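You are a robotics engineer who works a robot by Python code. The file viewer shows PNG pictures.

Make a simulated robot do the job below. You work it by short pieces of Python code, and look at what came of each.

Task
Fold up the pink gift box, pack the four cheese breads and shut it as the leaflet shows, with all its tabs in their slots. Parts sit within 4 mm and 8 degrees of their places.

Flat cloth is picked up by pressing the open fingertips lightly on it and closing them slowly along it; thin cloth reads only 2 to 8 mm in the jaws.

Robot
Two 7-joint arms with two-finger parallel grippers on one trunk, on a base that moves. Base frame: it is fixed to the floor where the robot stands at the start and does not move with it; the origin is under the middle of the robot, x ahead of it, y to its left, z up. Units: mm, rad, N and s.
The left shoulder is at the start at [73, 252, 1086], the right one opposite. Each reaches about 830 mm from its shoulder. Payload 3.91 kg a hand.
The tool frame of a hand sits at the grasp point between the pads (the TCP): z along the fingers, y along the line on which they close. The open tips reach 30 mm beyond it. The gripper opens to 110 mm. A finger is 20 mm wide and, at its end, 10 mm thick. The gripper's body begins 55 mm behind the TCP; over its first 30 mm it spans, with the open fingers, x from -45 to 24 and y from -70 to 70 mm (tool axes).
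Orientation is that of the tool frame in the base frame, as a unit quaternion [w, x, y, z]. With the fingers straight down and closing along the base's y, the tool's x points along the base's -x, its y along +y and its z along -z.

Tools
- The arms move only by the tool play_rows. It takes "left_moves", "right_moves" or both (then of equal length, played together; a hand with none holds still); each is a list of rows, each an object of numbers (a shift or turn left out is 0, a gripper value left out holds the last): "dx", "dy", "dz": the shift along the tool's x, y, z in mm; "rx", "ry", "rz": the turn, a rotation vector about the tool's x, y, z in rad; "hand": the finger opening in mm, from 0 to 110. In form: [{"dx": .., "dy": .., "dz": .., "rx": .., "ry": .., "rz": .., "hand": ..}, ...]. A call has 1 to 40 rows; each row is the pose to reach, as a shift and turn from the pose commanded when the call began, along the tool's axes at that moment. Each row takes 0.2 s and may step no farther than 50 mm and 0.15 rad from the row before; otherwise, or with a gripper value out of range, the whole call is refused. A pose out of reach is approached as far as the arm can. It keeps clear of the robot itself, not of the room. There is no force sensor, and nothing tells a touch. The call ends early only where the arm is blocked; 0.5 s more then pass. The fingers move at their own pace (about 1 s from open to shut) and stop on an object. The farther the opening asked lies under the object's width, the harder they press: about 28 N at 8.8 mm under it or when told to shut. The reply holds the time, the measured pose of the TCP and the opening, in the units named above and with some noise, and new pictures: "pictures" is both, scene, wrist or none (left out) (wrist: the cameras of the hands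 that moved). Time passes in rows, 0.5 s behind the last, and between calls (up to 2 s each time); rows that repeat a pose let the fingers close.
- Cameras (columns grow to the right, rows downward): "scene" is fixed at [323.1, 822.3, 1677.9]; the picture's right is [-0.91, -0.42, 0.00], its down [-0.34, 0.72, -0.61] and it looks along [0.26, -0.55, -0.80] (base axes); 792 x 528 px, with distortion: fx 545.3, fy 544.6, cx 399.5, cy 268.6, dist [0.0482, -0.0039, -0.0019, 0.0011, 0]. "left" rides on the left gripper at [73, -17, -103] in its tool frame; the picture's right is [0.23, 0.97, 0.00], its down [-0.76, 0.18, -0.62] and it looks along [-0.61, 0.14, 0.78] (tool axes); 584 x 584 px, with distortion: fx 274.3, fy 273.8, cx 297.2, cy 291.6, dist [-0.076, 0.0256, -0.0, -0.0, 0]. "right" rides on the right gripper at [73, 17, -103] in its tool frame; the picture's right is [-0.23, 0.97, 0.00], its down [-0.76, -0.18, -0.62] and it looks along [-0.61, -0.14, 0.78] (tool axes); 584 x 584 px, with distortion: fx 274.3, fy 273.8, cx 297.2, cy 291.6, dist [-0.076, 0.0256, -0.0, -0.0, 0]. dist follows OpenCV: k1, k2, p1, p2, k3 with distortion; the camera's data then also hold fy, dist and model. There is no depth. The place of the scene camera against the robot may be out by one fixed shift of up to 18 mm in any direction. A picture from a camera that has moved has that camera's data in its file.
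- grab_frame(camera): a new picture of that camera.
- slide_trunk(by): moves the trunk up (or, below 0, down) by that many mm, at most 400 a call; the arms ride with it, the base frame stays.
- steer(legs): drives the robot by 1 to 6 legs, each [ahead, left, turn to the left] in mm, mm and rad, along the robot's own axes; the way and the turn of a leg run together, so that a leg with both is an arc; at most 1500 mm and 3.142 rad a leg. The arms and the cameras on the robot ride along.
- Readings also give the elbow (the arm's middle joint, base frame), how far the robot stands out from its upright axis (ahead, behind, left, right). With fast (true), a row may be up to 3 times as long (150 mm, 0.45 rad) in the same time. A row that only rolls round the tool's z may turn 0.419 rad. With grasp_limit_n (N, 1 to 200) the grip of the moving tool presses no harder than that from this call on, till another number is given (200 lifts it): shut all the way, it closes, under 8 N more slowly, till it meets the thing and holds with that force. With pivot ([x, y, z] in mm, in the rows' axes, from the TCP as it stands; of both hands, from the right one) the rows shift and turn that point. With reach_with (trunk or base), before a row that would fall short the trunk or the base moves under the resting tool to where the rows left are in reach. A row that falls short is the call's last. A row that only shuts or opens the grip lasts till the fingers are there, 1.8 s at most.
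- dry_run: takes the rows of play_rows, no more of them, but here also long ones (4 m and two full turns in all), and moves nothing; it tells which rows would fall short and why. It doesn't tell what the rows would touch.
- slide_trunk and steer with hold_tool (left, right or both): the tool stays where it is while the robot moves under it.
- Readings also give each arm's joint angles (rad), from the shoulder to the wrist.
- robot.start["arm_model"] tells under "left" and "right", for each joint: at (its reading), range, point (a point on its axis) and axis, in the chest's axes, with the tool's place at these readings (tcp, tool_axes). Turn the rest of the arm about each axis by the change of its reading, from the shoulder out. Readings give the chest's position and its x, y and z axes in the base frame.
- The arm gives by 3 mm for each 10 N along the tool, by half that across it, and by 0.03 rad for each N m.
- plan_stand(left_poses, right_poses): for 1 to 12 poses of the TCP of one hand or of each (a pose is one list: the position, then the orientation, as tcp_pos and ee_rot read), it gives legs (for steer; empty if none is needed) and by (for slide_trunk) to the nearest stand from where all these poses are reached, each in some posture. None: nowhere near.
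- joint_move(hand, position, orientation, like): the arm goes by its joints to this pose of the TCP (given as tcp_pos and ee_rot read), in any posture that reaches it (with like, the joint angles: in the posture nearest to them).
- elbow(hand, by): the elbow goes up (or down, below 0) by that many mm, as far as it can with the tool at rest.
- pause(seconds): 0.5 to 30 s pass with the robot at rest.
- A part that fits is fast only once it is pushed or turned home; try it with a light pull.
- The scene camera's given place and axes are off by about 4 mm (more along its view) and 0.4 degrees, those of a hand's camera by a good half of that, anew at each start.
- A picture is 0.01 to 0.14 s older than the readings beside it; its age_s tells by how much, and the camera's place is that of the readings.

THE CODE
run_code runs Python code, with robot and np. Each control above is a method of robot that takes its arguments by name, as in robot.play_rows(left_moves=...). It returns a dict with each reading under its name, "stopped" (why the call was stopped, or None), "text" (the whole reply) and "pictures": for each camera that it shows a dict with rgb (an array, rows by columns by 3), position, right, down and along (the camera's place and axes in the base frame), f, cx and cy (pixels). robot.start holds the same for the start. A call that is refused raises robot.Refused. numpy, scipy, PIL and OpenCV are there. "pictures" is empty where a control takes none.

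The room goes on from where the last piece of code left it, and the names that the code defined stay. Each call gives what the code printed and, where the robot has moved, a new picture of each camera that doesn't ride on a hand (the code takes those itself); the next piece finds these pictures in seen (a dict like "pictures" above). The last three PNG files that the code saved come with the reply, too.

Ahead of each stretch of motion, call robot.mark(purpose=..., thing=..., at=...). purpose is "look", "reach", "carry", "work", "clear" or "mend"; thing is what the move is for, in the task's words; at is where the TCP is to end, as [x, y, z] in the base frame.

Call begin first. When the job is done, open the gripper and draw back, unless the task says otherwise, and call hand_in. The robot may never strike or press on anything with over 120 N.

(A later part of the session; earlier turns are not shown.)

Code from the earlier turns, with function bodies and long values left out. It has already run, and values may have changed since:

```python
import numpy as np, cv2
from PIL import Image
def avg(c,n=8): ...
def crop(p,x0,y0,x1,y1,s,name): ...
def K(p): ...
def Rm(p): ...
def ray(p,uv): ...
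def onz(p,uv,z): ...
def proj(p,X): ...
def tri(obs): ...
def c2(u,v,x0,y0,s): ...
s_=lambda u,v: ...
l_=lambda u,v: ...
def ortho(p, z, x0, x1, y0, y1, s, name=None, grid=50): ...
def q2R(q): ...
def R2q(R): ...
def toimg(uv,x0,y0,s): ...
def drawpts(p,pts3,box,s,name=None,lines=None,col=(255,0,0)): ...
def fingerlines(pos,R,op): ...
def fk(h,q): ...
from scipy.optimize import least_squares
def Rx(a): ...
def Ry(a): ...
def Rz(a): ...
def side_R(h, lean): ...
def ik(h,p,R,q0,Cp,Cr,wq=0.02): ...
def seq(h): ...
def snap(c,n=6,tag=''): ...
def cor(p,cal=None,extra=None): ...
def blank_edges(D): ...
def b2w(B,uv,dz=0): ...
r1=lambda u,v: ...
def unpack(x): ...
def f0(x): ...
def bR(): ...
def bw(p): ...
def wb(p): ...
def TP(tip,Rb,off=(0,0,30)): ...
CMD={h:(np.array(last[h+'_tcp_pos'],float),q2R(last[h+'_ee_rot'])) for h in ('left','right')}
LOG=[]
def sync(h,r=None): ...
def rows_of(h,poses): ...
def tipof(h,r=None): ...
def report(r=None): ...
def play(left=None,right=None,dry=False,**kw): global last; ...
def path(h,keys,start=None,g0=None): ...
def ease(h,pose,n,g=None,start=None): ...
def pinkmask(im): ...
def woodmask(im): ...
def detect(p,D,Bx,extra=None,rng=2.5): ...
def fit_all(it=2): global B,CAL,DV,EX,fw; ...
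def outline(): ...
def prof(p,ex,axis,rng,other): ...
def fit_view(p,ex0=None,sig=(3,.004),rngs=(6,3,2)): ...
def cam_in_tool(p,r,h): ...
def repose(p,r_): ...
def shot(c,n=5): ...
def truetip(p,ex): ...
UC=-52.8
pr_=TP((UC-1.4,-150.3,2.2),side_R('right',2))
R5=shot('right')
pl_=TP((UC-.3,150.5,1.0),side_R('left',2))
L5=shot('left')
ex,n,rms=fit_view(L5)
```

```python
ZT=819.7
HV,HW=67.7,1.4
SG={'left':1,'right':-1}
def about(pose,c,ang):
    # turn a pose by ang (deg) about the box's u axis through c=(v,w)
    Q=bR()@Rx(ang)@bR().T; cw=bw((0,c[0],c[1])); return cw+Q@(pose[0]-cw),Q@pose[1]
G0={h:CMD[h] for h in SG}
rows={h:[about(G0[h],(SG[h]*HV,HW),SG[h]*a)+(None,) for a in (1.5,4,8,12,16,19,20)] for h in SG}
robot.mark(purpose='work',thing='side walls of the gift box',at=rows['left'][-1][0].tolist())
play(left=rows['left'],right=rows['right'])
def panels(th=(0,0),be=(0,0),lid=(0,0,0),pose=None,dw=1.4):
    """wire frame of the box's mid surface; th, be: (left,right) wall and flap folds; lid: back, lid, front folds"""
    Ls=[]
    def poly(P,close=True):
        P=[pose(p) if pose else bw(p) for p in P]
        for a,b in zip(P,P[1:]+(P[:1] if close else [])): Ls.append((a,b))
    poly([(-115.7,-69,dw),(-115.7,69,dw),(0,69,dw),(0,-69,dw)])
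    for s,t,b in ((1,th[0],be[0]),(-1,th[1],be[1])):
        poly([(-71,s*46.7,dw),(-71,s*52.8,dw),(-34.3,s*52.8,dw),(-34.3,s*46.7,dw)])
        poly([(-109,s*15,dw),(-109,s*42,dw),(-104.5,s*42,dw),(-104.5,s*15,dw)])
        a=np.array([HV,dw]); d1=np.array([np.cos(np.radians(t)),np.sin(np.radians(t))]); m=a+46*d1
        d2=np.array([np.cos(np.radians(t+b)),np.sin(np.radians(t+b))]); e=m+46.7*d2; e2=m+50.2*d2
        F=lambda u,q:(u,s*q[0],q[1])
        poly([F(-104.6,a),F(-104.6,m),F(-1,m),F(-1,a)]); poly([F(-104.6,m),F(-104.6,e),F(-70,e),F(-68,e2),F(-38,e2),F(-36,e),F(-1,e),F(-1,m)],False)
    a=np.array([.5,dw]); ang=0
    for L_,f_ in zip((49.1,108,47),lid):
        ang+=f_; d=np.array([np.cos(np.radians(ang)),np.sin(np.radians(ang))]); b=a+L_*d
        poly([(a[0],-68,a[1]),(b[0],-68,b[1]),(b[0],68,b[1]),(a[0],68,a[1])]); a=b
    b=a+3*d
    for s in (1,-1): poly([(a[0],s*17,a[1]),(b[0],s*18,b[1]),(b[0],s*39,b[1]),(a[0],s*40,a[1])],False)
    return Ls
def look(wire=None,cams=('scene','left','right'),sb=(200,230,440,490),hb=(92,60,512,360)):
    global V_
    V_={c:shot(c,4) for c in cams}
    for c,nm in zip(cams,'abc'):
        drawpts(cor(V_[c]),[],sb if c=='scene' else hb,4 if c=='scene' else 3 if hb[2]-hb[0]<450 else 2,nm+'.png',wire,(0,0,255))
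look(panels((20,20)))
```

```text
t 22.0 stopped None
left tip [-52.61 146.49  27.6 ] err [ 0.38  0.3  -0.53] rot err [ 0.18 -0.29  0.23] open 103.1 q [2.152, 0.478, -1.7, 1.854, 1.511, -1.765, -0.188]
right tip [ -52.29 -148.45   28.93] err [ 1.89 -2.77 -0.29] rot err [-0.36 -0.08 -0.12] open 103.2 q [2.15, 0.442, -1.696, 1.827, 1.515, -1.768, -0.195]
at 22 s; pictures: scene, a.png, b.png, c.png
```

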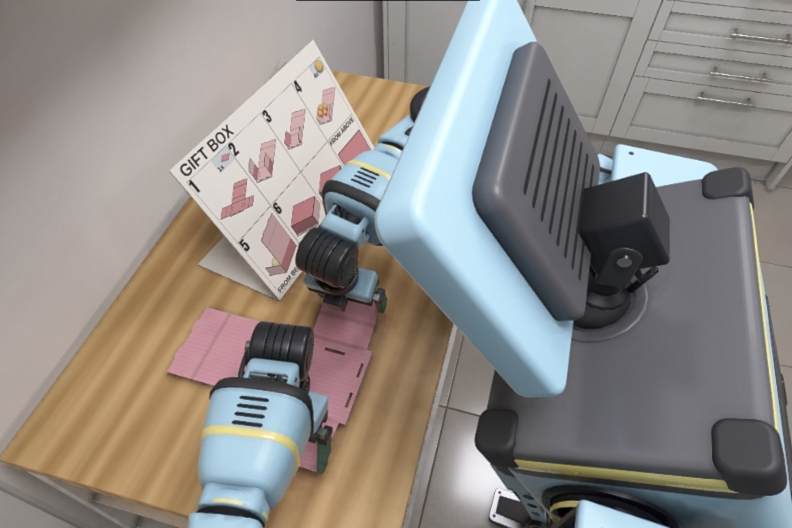

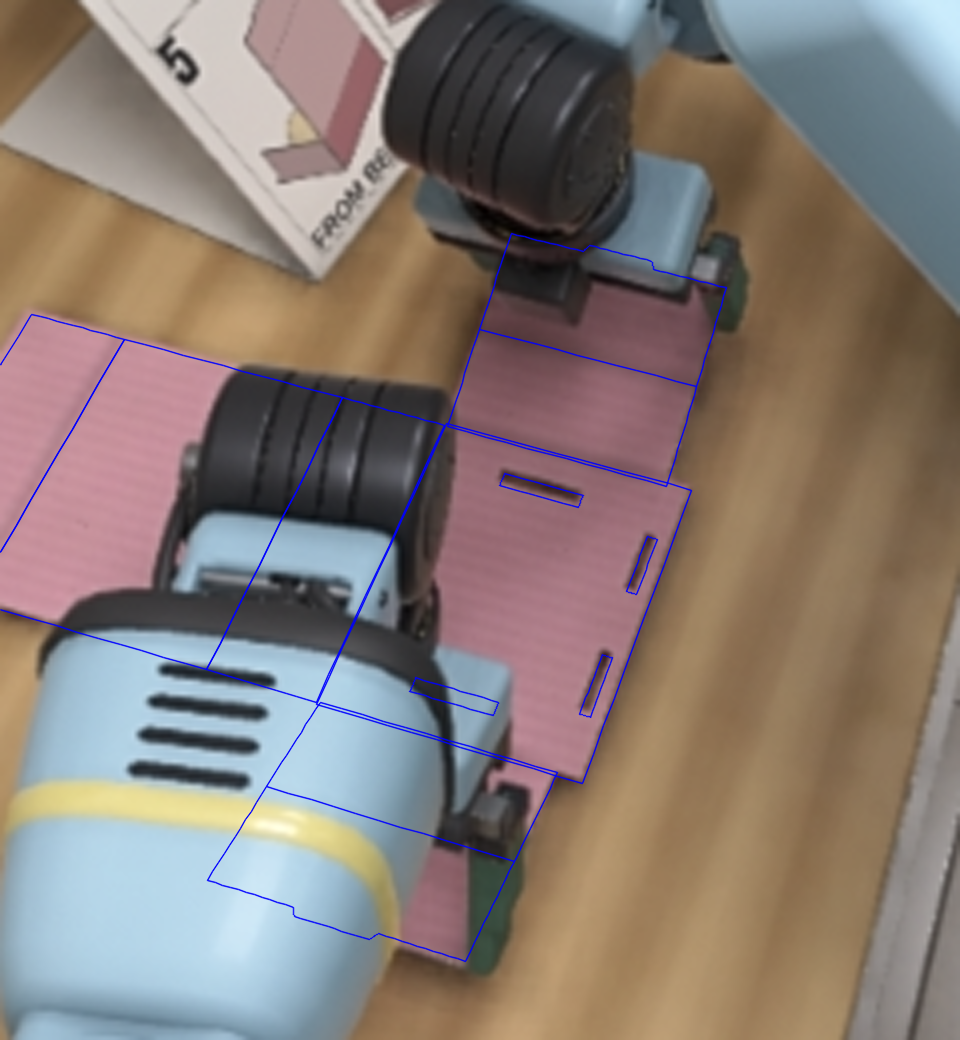

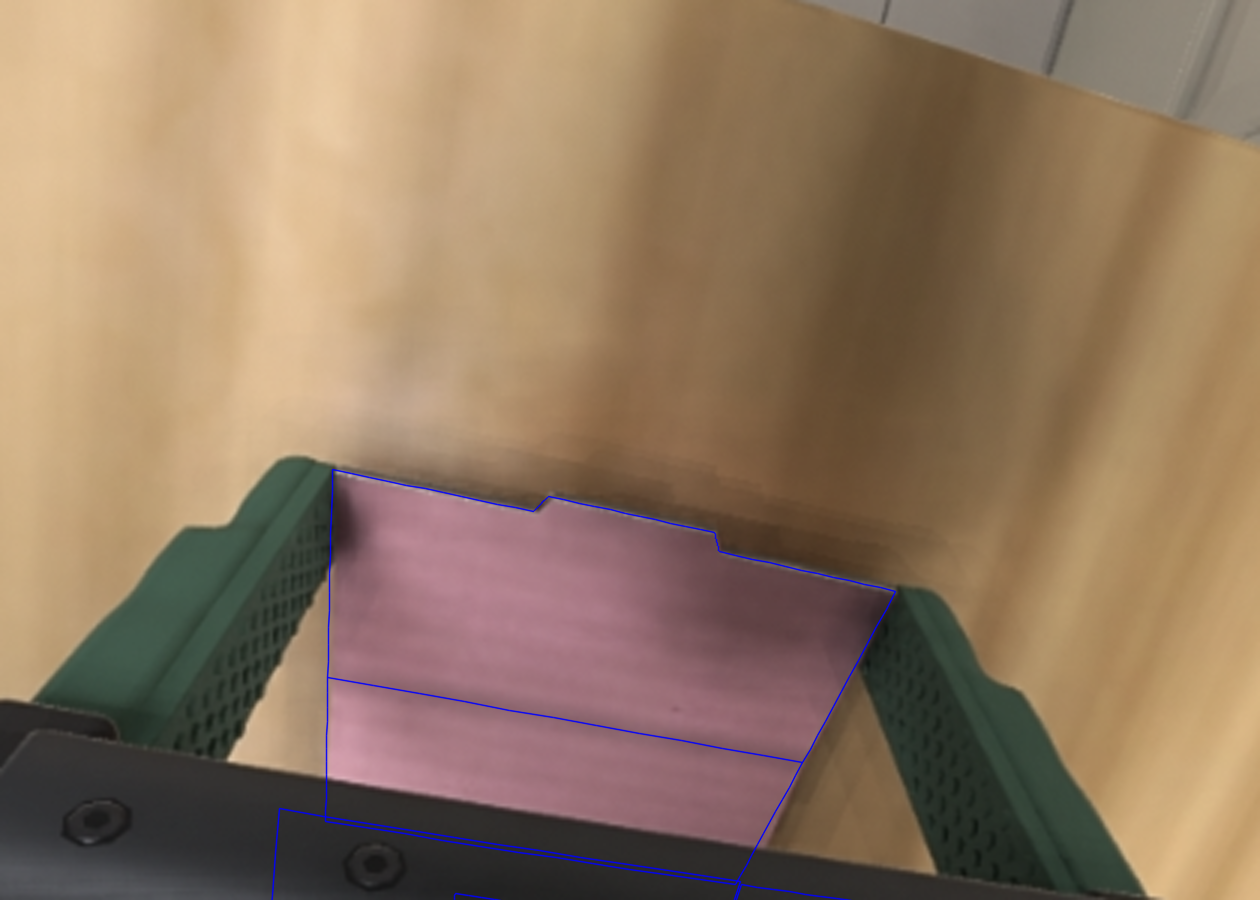

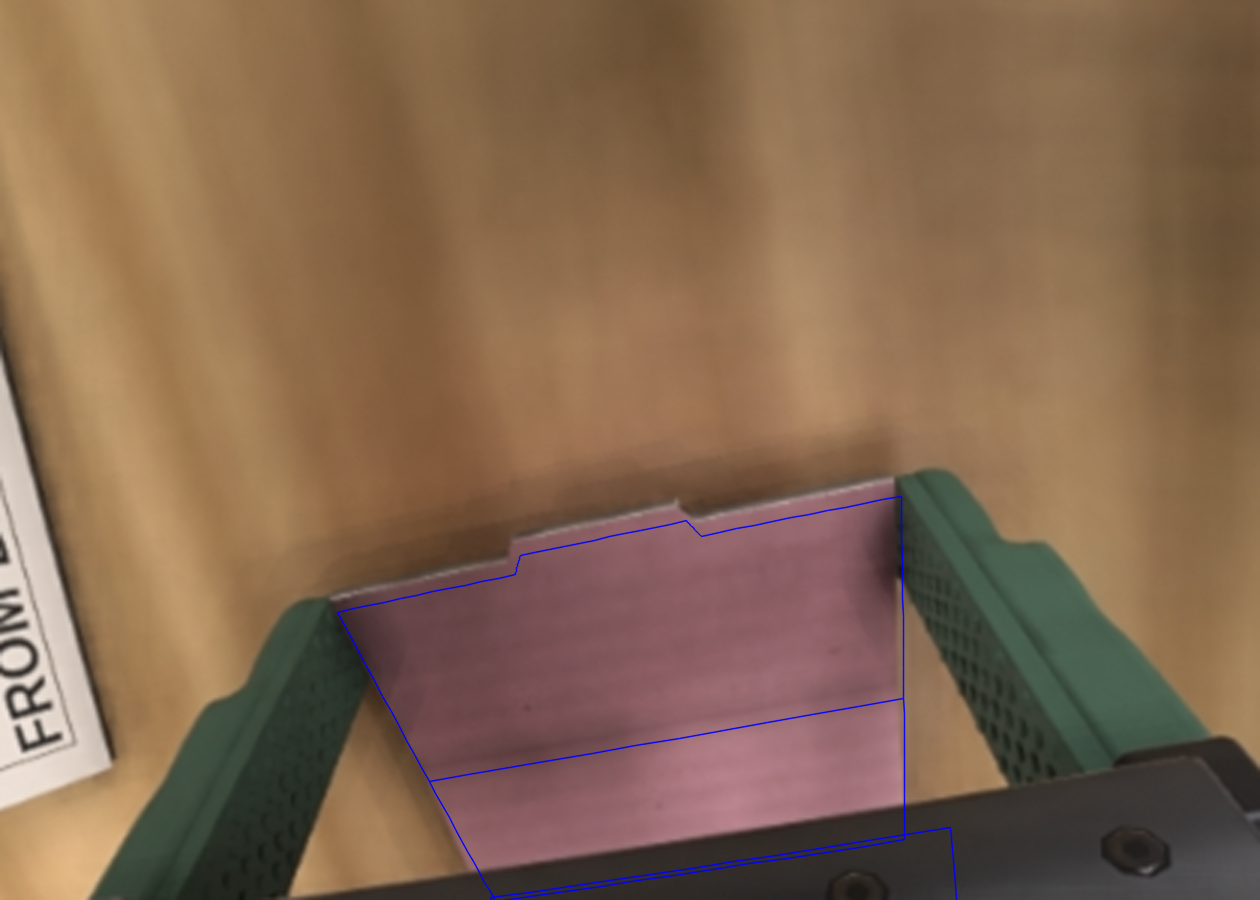

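```python
def arc_pose(h,th,lean,r=82.5,du=0):
    s=SG[h]; u=wb(G0[h][0])[0]+du
    return TP((u,s*(HV+r*np.cos(np.radians(th))),HW+r*np.sin(np.radians(th))-1),side_R(h,lean))
ths=[23,28,34,40,45,49,51]
rows={h:[arc_pose(h,t,np.interp(t,[20,51],[-18,-10]))+(90,) for t in ths] for h in SG}
robot.mark(purpose='work',thing='side walls of the gift box',at=rows['left'][-1][0].tolist())
play(left=rows['left'],right=rows['right'],grasp_limit_n=5)
look(panels((51,51)))
```

```text
t 23.7 stopped None
left tip [-53.54 121.22  63.83] err [-0.55  1.73 -0.66] rot err [-0.26 -0.23  0.18] open 103.3 q [2.238, 0.496, -1.613, 1.866, 1.63, -1.721, -0.197]
right tip [ -51.82 -121.7    64.55] err [ 2.33 -2.12  0.04] rot err [ 0.07 -0.09  0.04] open 103.6 q [2.246, 0.457, -1.625, 1.836, 1.641, -1.712, -0.202]
at 24 s; pictures: scene, a.png, b.png, c.png
```

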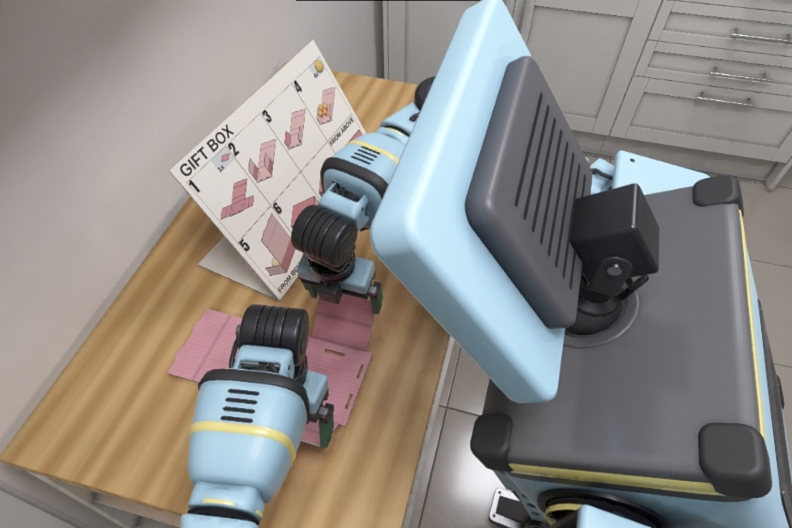

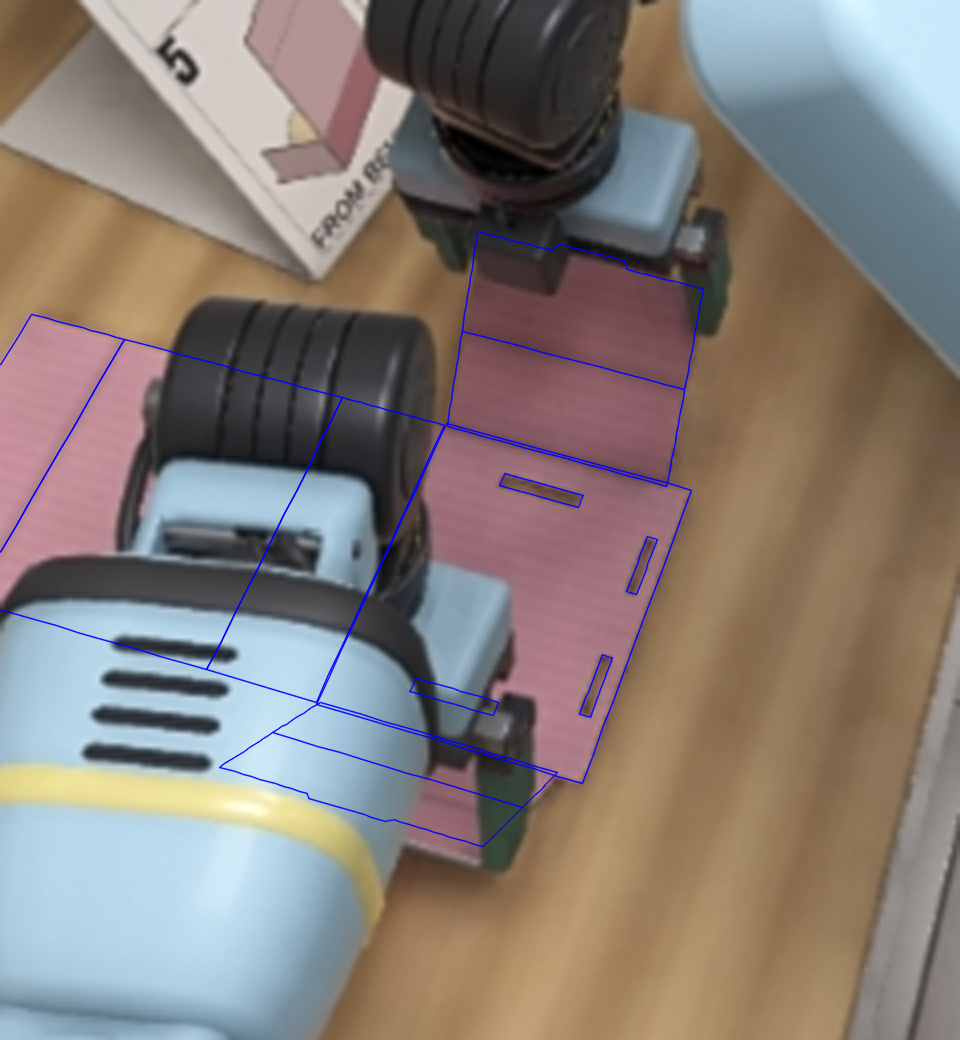

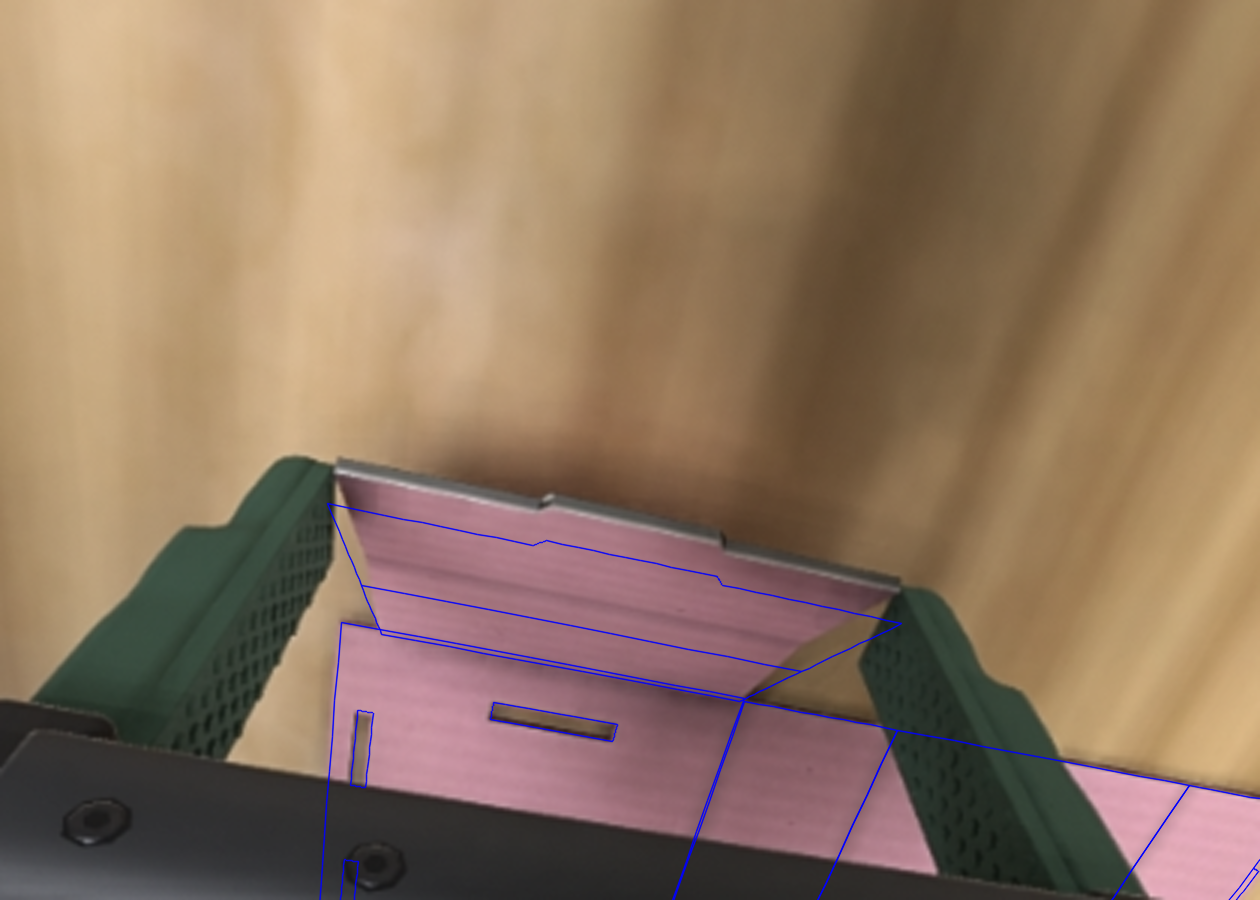

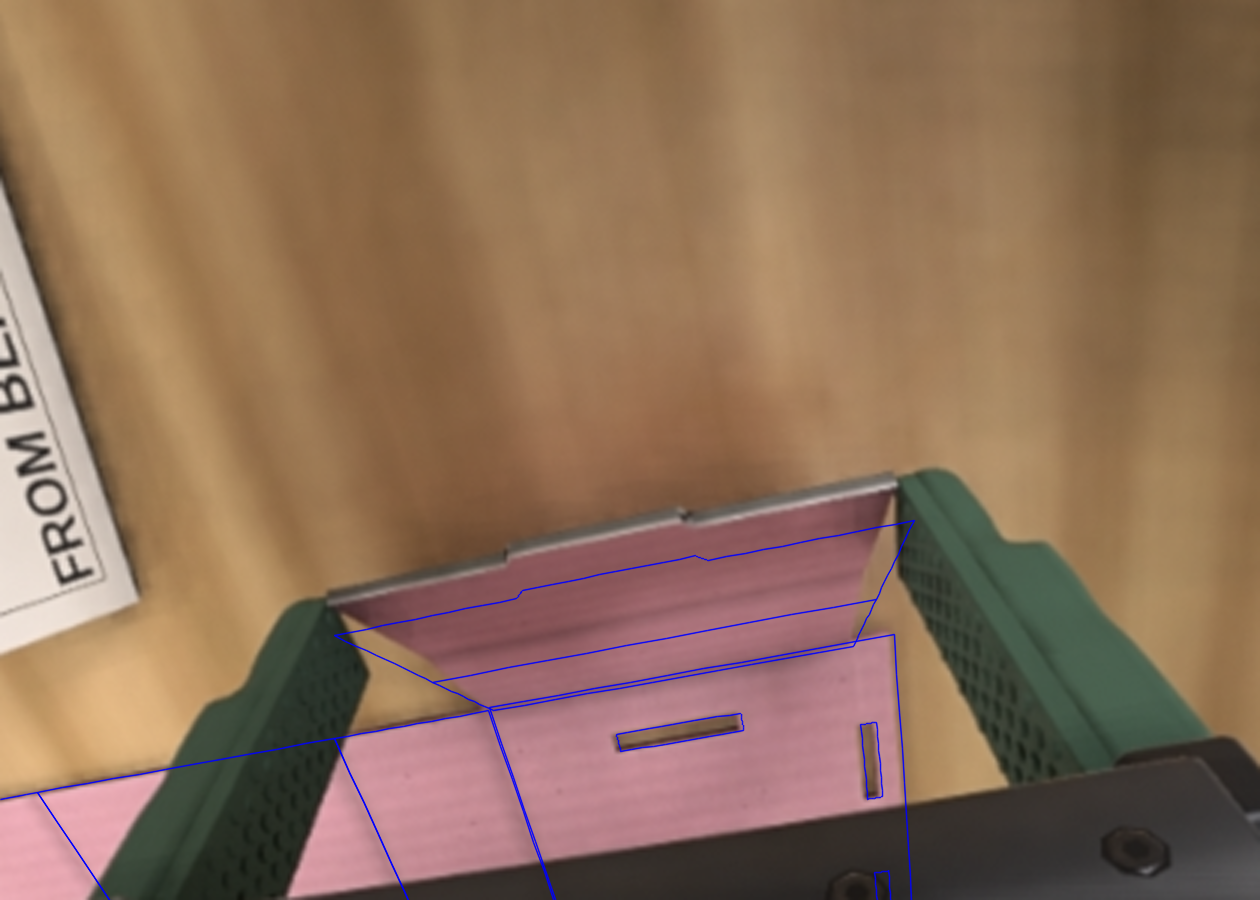

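```python
def arc2(h,th,lean,r=89):
    s=SG[h]; u=wb(G0[h][0])[0]-(1 if h=='right' else 0)
    return TP((u,s*(HV+r*np.cos(np.radians(th))),HW+r*np.sin(np.radians(th))),side_R(h,lean),off=(8,0,28.7))
ths=[51,56,62,69,76,83,90,97,103,107,109]
rows={h:[arc2(h,t,np.interp(t,[48,109],[-10,26]))+(90,) for t in ths] for h in SG}
robot.mark(purpose='work',thing='side walls of the gift box',at=rows['left'][-1][0].tolist())
play(left=rows['left'],right=rows['right'])
look(panels((104,104),(10,10)))
```

```text
t 26.4 stopped None
left tip [-52.82  31.41  90.15] err [0.2  0.68 2.15] rot err [-0.5  -0.12  0.1 ] open 103.1 q [2.059, 0.616, -1.381, 1.927, 1.691, -1.285, -0.265]
right tip [-54.43 -29.58  87.87] err [ 0.8   1.32 -0.05] rot err [ 0.14 -0.05  0.21] open 103.5 q [2.07, 0.576, -1.398, 1.908, 1.688, -1.279, -0.258]
at 26 s; pictures: scene, a.png, b.png, c.png
```

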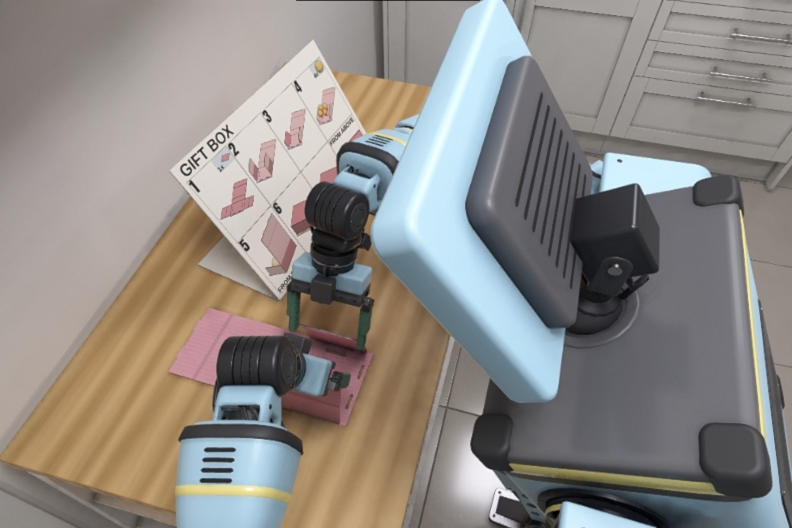

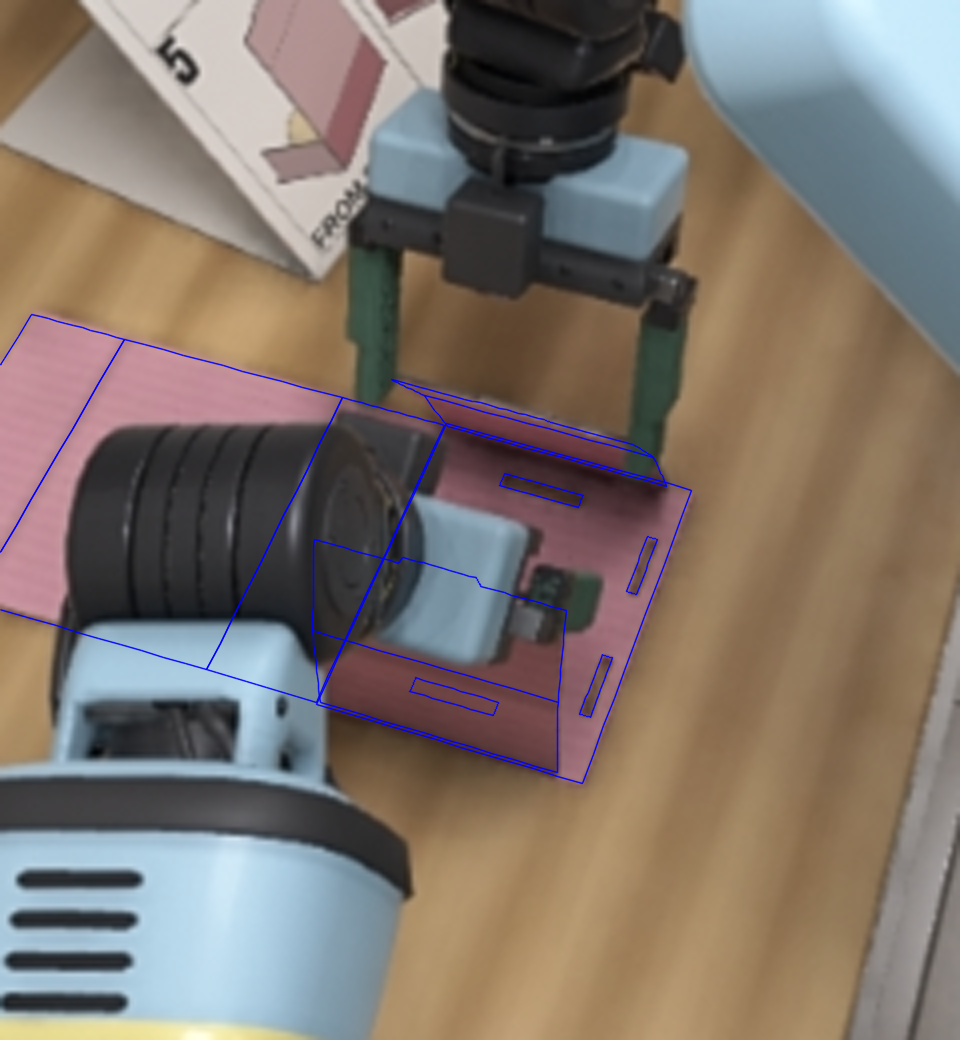

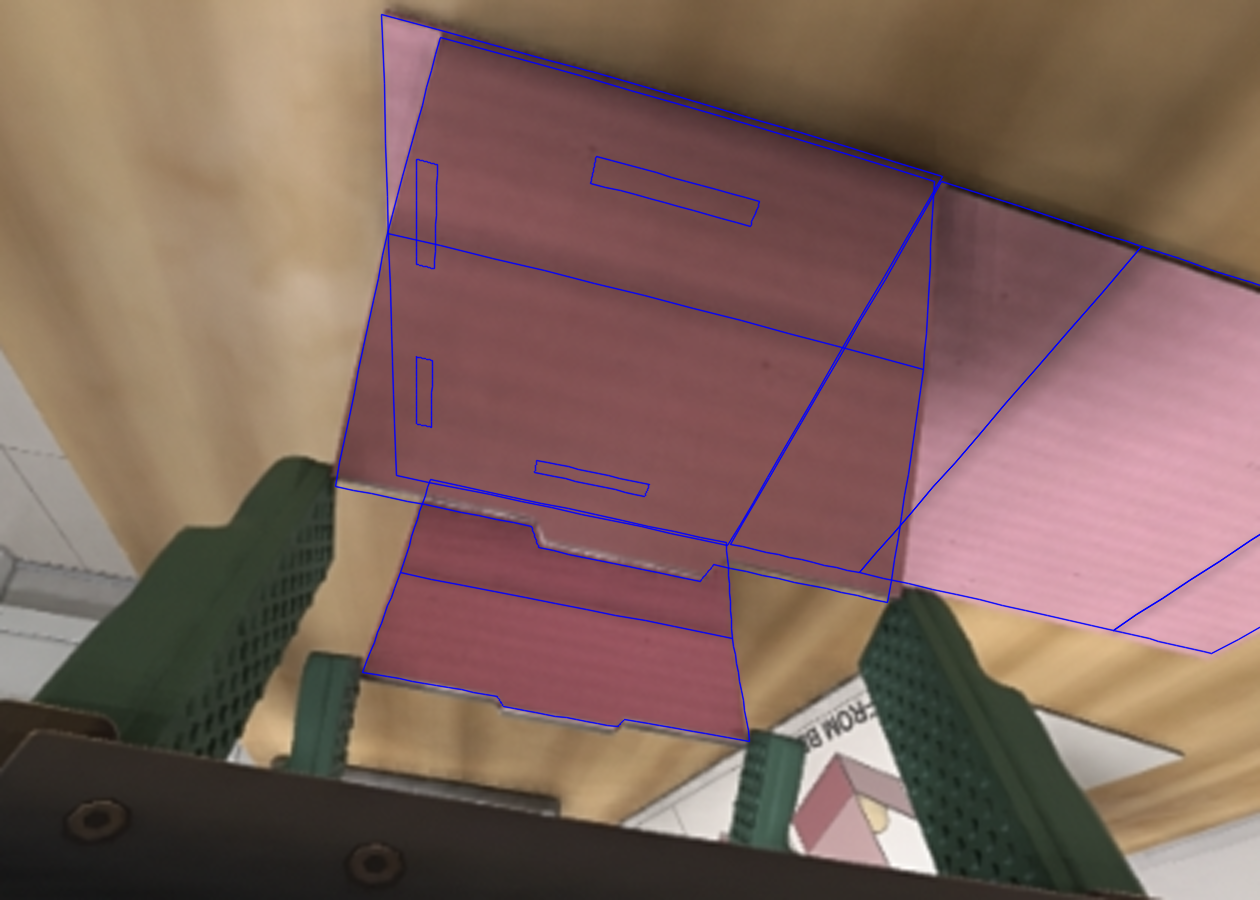

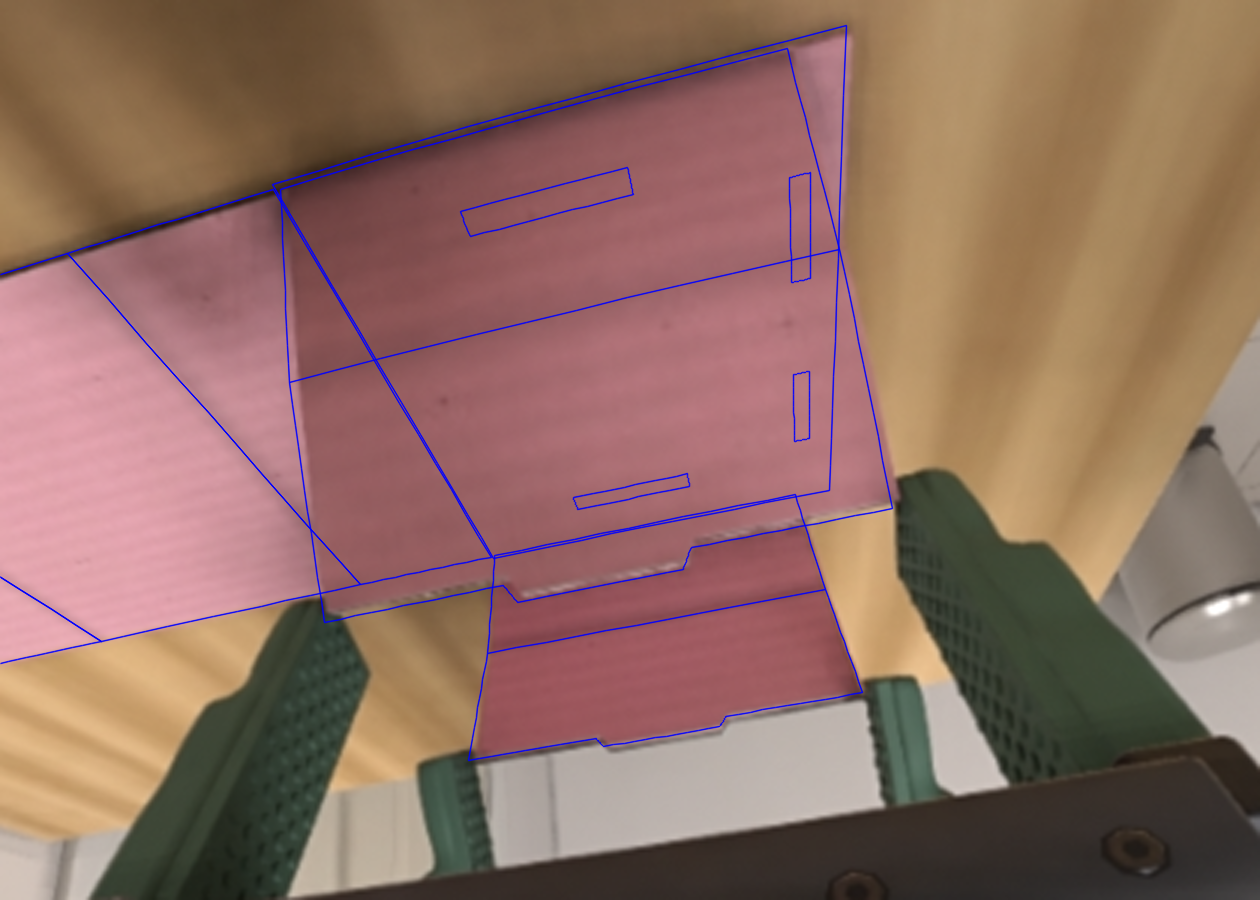

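```python
def in_tool(p,uv,y):
    h=p['cam']; q=cor(p); R=q2R(p['st'][h+'_ee_rot']); t=np.array(p['st'][h+'_tcp_pos'])
    o=R.T@(q['position']-t); d=R.T@ray(q,uv); return o+d*(y-o[1])/d[1]
ims=[]
for c,boxes in (('left',((180,200,230,240),(370,240,420,280))),('right',((175,240,225,280),(365,205,415,245)))):
    ims.append(np.hstack([cv2.resize(V_[c]['rgb'][b[1]:b[3],b[0]:b[2]],None,fx=12,fy=12,interpolation=cv2.INTER_CUBIC) for b in boxes]))
im=np.vstack(ims); im=(255*(im/255.)**.7).astype(np.uint8); Image.fromarray(im).save('a.png')
```

```text
at 26 s; pictures: a.png
```

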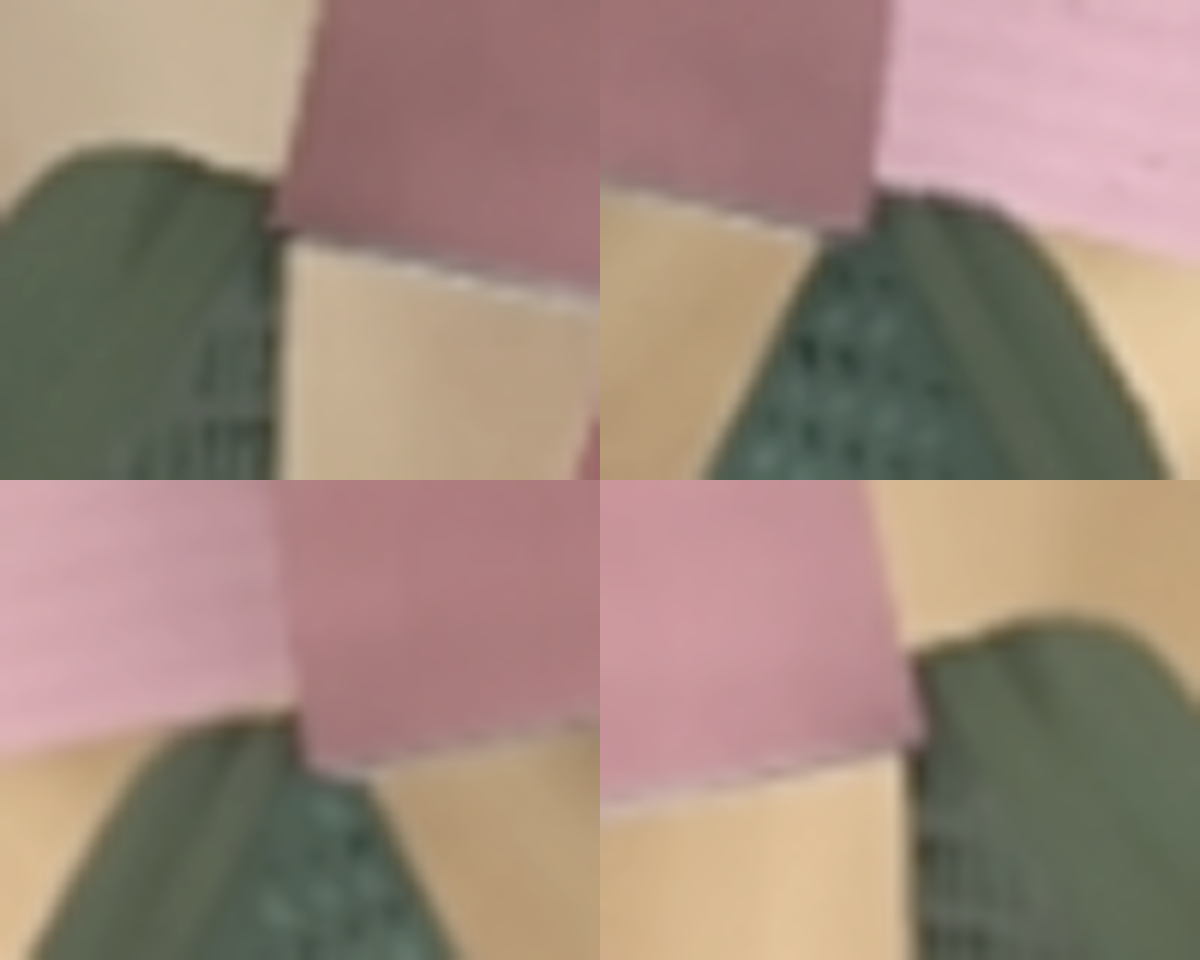

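```python
print('L',in_tool(V_['left'],c2(272,225,180,200,12),-51.7),in_tool(V_['left'],c2(868-600,235,370,240,12),51.7))
print('R',in_tool(V_['right'],c2(310,772-480,175,240,12),-51.7),in_tool(V_['right'],c2(925-600,742-480,365,205,12),51.7))
# both corners together, known width
for c,uv in (('left',[c2(272,225,180,200,12),c2(268,235,370,240,12)]),('right',[c2(310,292,175,240,12),c2(325,262,365,205,12)])):
    p=V_[c]; R=q2R(p['st'][c+'_ee_rot']); t=np.array(p['st'][c+'_tcp_pos'])
    o=least_squares(lambda x:np.r_[proj(cor(p),t+R@[x[0],x[2]-51.8,x[1]])-uv[0],proj(cor(p),t+R@[x[0],x[2]+51.8,x[1]])-uv[1]],[8,28,0]); print(c,o.x,o.fun,wb(t+R@[o.x[0],0,o.x[1]]))
PIV=(8,0,28.3)
def pin(th,be,r2=44.5):
    a,b=np.radians(th),np.radians(th+be); return HV+46*np.cos(a)+r2*np.cos(b),HW+46*np.sin(a)+r2*np.sin(b)
def pin_pose(h,th,be,lean,r2=44.5):
    v,w=pin(th,be,r2); u=wb(G0[h][0])[0]-(1 if h=='right' else 0)
    return TP((u,SG[h]*v,w),side_R(h,lean),off=PIV)
print([wb(CMD[h][0]+CMD[h][1]@PIV) for h in SG],pin(104,10))
plan=[(99,20,26),(94,30,26),(90,40,27),(87,52,28),(85,64,29),(84,76,30),(83,88,30),(82,100,30),(81,112,29),(80,124,27),(79,135,24),(78,145,21),(78,153,18),(78,158,16)]
for k in plan: print(k,np.round(pin(*k[:2]),1))
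rows={h:[pin_pose(h,*k)+(90,) for k in plan] for h in SG}
play(left=rows['left'],right=rows['right'],dry=True);
```

```text
L [  9.25 -51.7   25.98] [ 9.62 51.7  24.44]
R [  9.2  -51.7   24.93] [ 7.56 51.7  26.31]
left [ 9.45 25.23  0.27] [-0.07  0.32  0.08 -0.36] [-52.84  41.99  90.21]
right [ 8.39 25.53 -0.36] [ 0.17  0.78 -0.14 -0.71] [-54.39 -39.08  88.18]
[array([-53.1 ,  38.9 ,  85.91]), array([-55.2 , -38.9 ,  85.91])] (np.float64(38.47181218554217), np.float64(86.68637627379158))
(99, 20, 26) [38.9 85.8]
(94, 30, 26) [39.6 84.2]
(90, 40, 27) [39.1 81.5]
(87, 52, 28) [36.5 76.5]
(85, 64, 29) [33.6 70.1]
(84, 76, 30) [30.7 62.4]
(83, 88, 30) [29.4 54. ]
(82, 100, 30) [29.6 45.4]
(81, 112, 29) [31.5 36.8]
(80, 124, 27) [35.  28.6]
(79, 135, 24) [39.6 21.7]
(78, 145, 21) [44.7 16. ]
(78, 153, 18) [49.3 11.8]
(78, 158, 16) [52.4  9.5]
every row is in reach
at 26 s; pictures: scene
```

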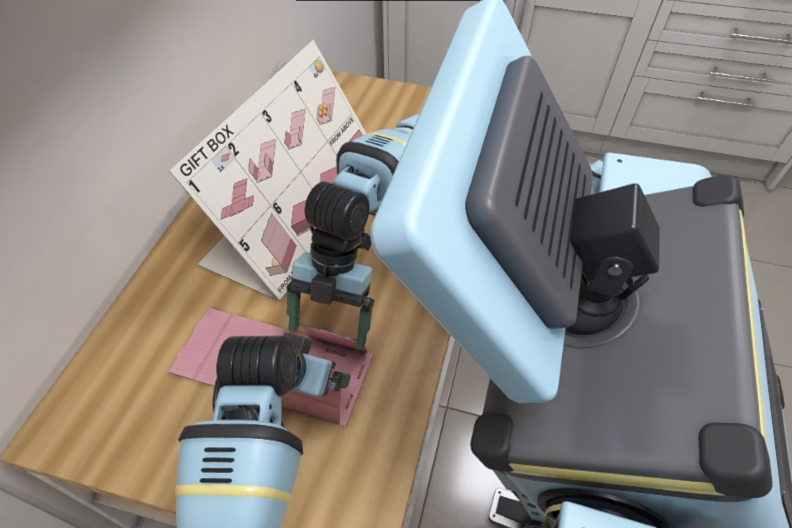

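```python
PIV=(8.3,0,27.5)
def pin_pose(h,th,be,lean,r2=45):
    v,w=pin(th,be,r2); u=wb(G0[h][0])[0]-(1 if h=='right' else 0)
    return TP((u,SG[h]*v,w),side_R(h,lean),off=PIV)
plan=[(99,20,26),(94,30,26),(90,41,26),(88,52,27),(86,64,27),(84.5,76,27),(84,86,27)]
rows={h:[pin_pose(h,*k)+(90,) for k in plan] for h in SG}
robot.mark(purpose='work',thing='inner side flaps of the gift box',at=rows['left'][-1][0].tolist())
play(left=rows['left'],right=rows['right'],grasp_limit_n=7)
look(panels((84,84),(86,86)))
```

```text
t 28.2 stopped None
left tip [-52.29  21.04  58.12] err [0.49 1.67 1.47] rot err [-0.62 -0.61  0.15] open 103.6 q [1.997, 0.6, -1.407, 1.929, 1.614, -1.223, -0.264]
right tip [-54.28 -16.81  60.  ] err [0.94 2.59 3.37] rot err [ 0.55 -0.08  0.23] open 104.1 q [2.009, 0.557, -1.417, 1.902, 1.627, -1.222, -0.262]
at 28 s; pictures: scene, a.png, b.png, c.png
```

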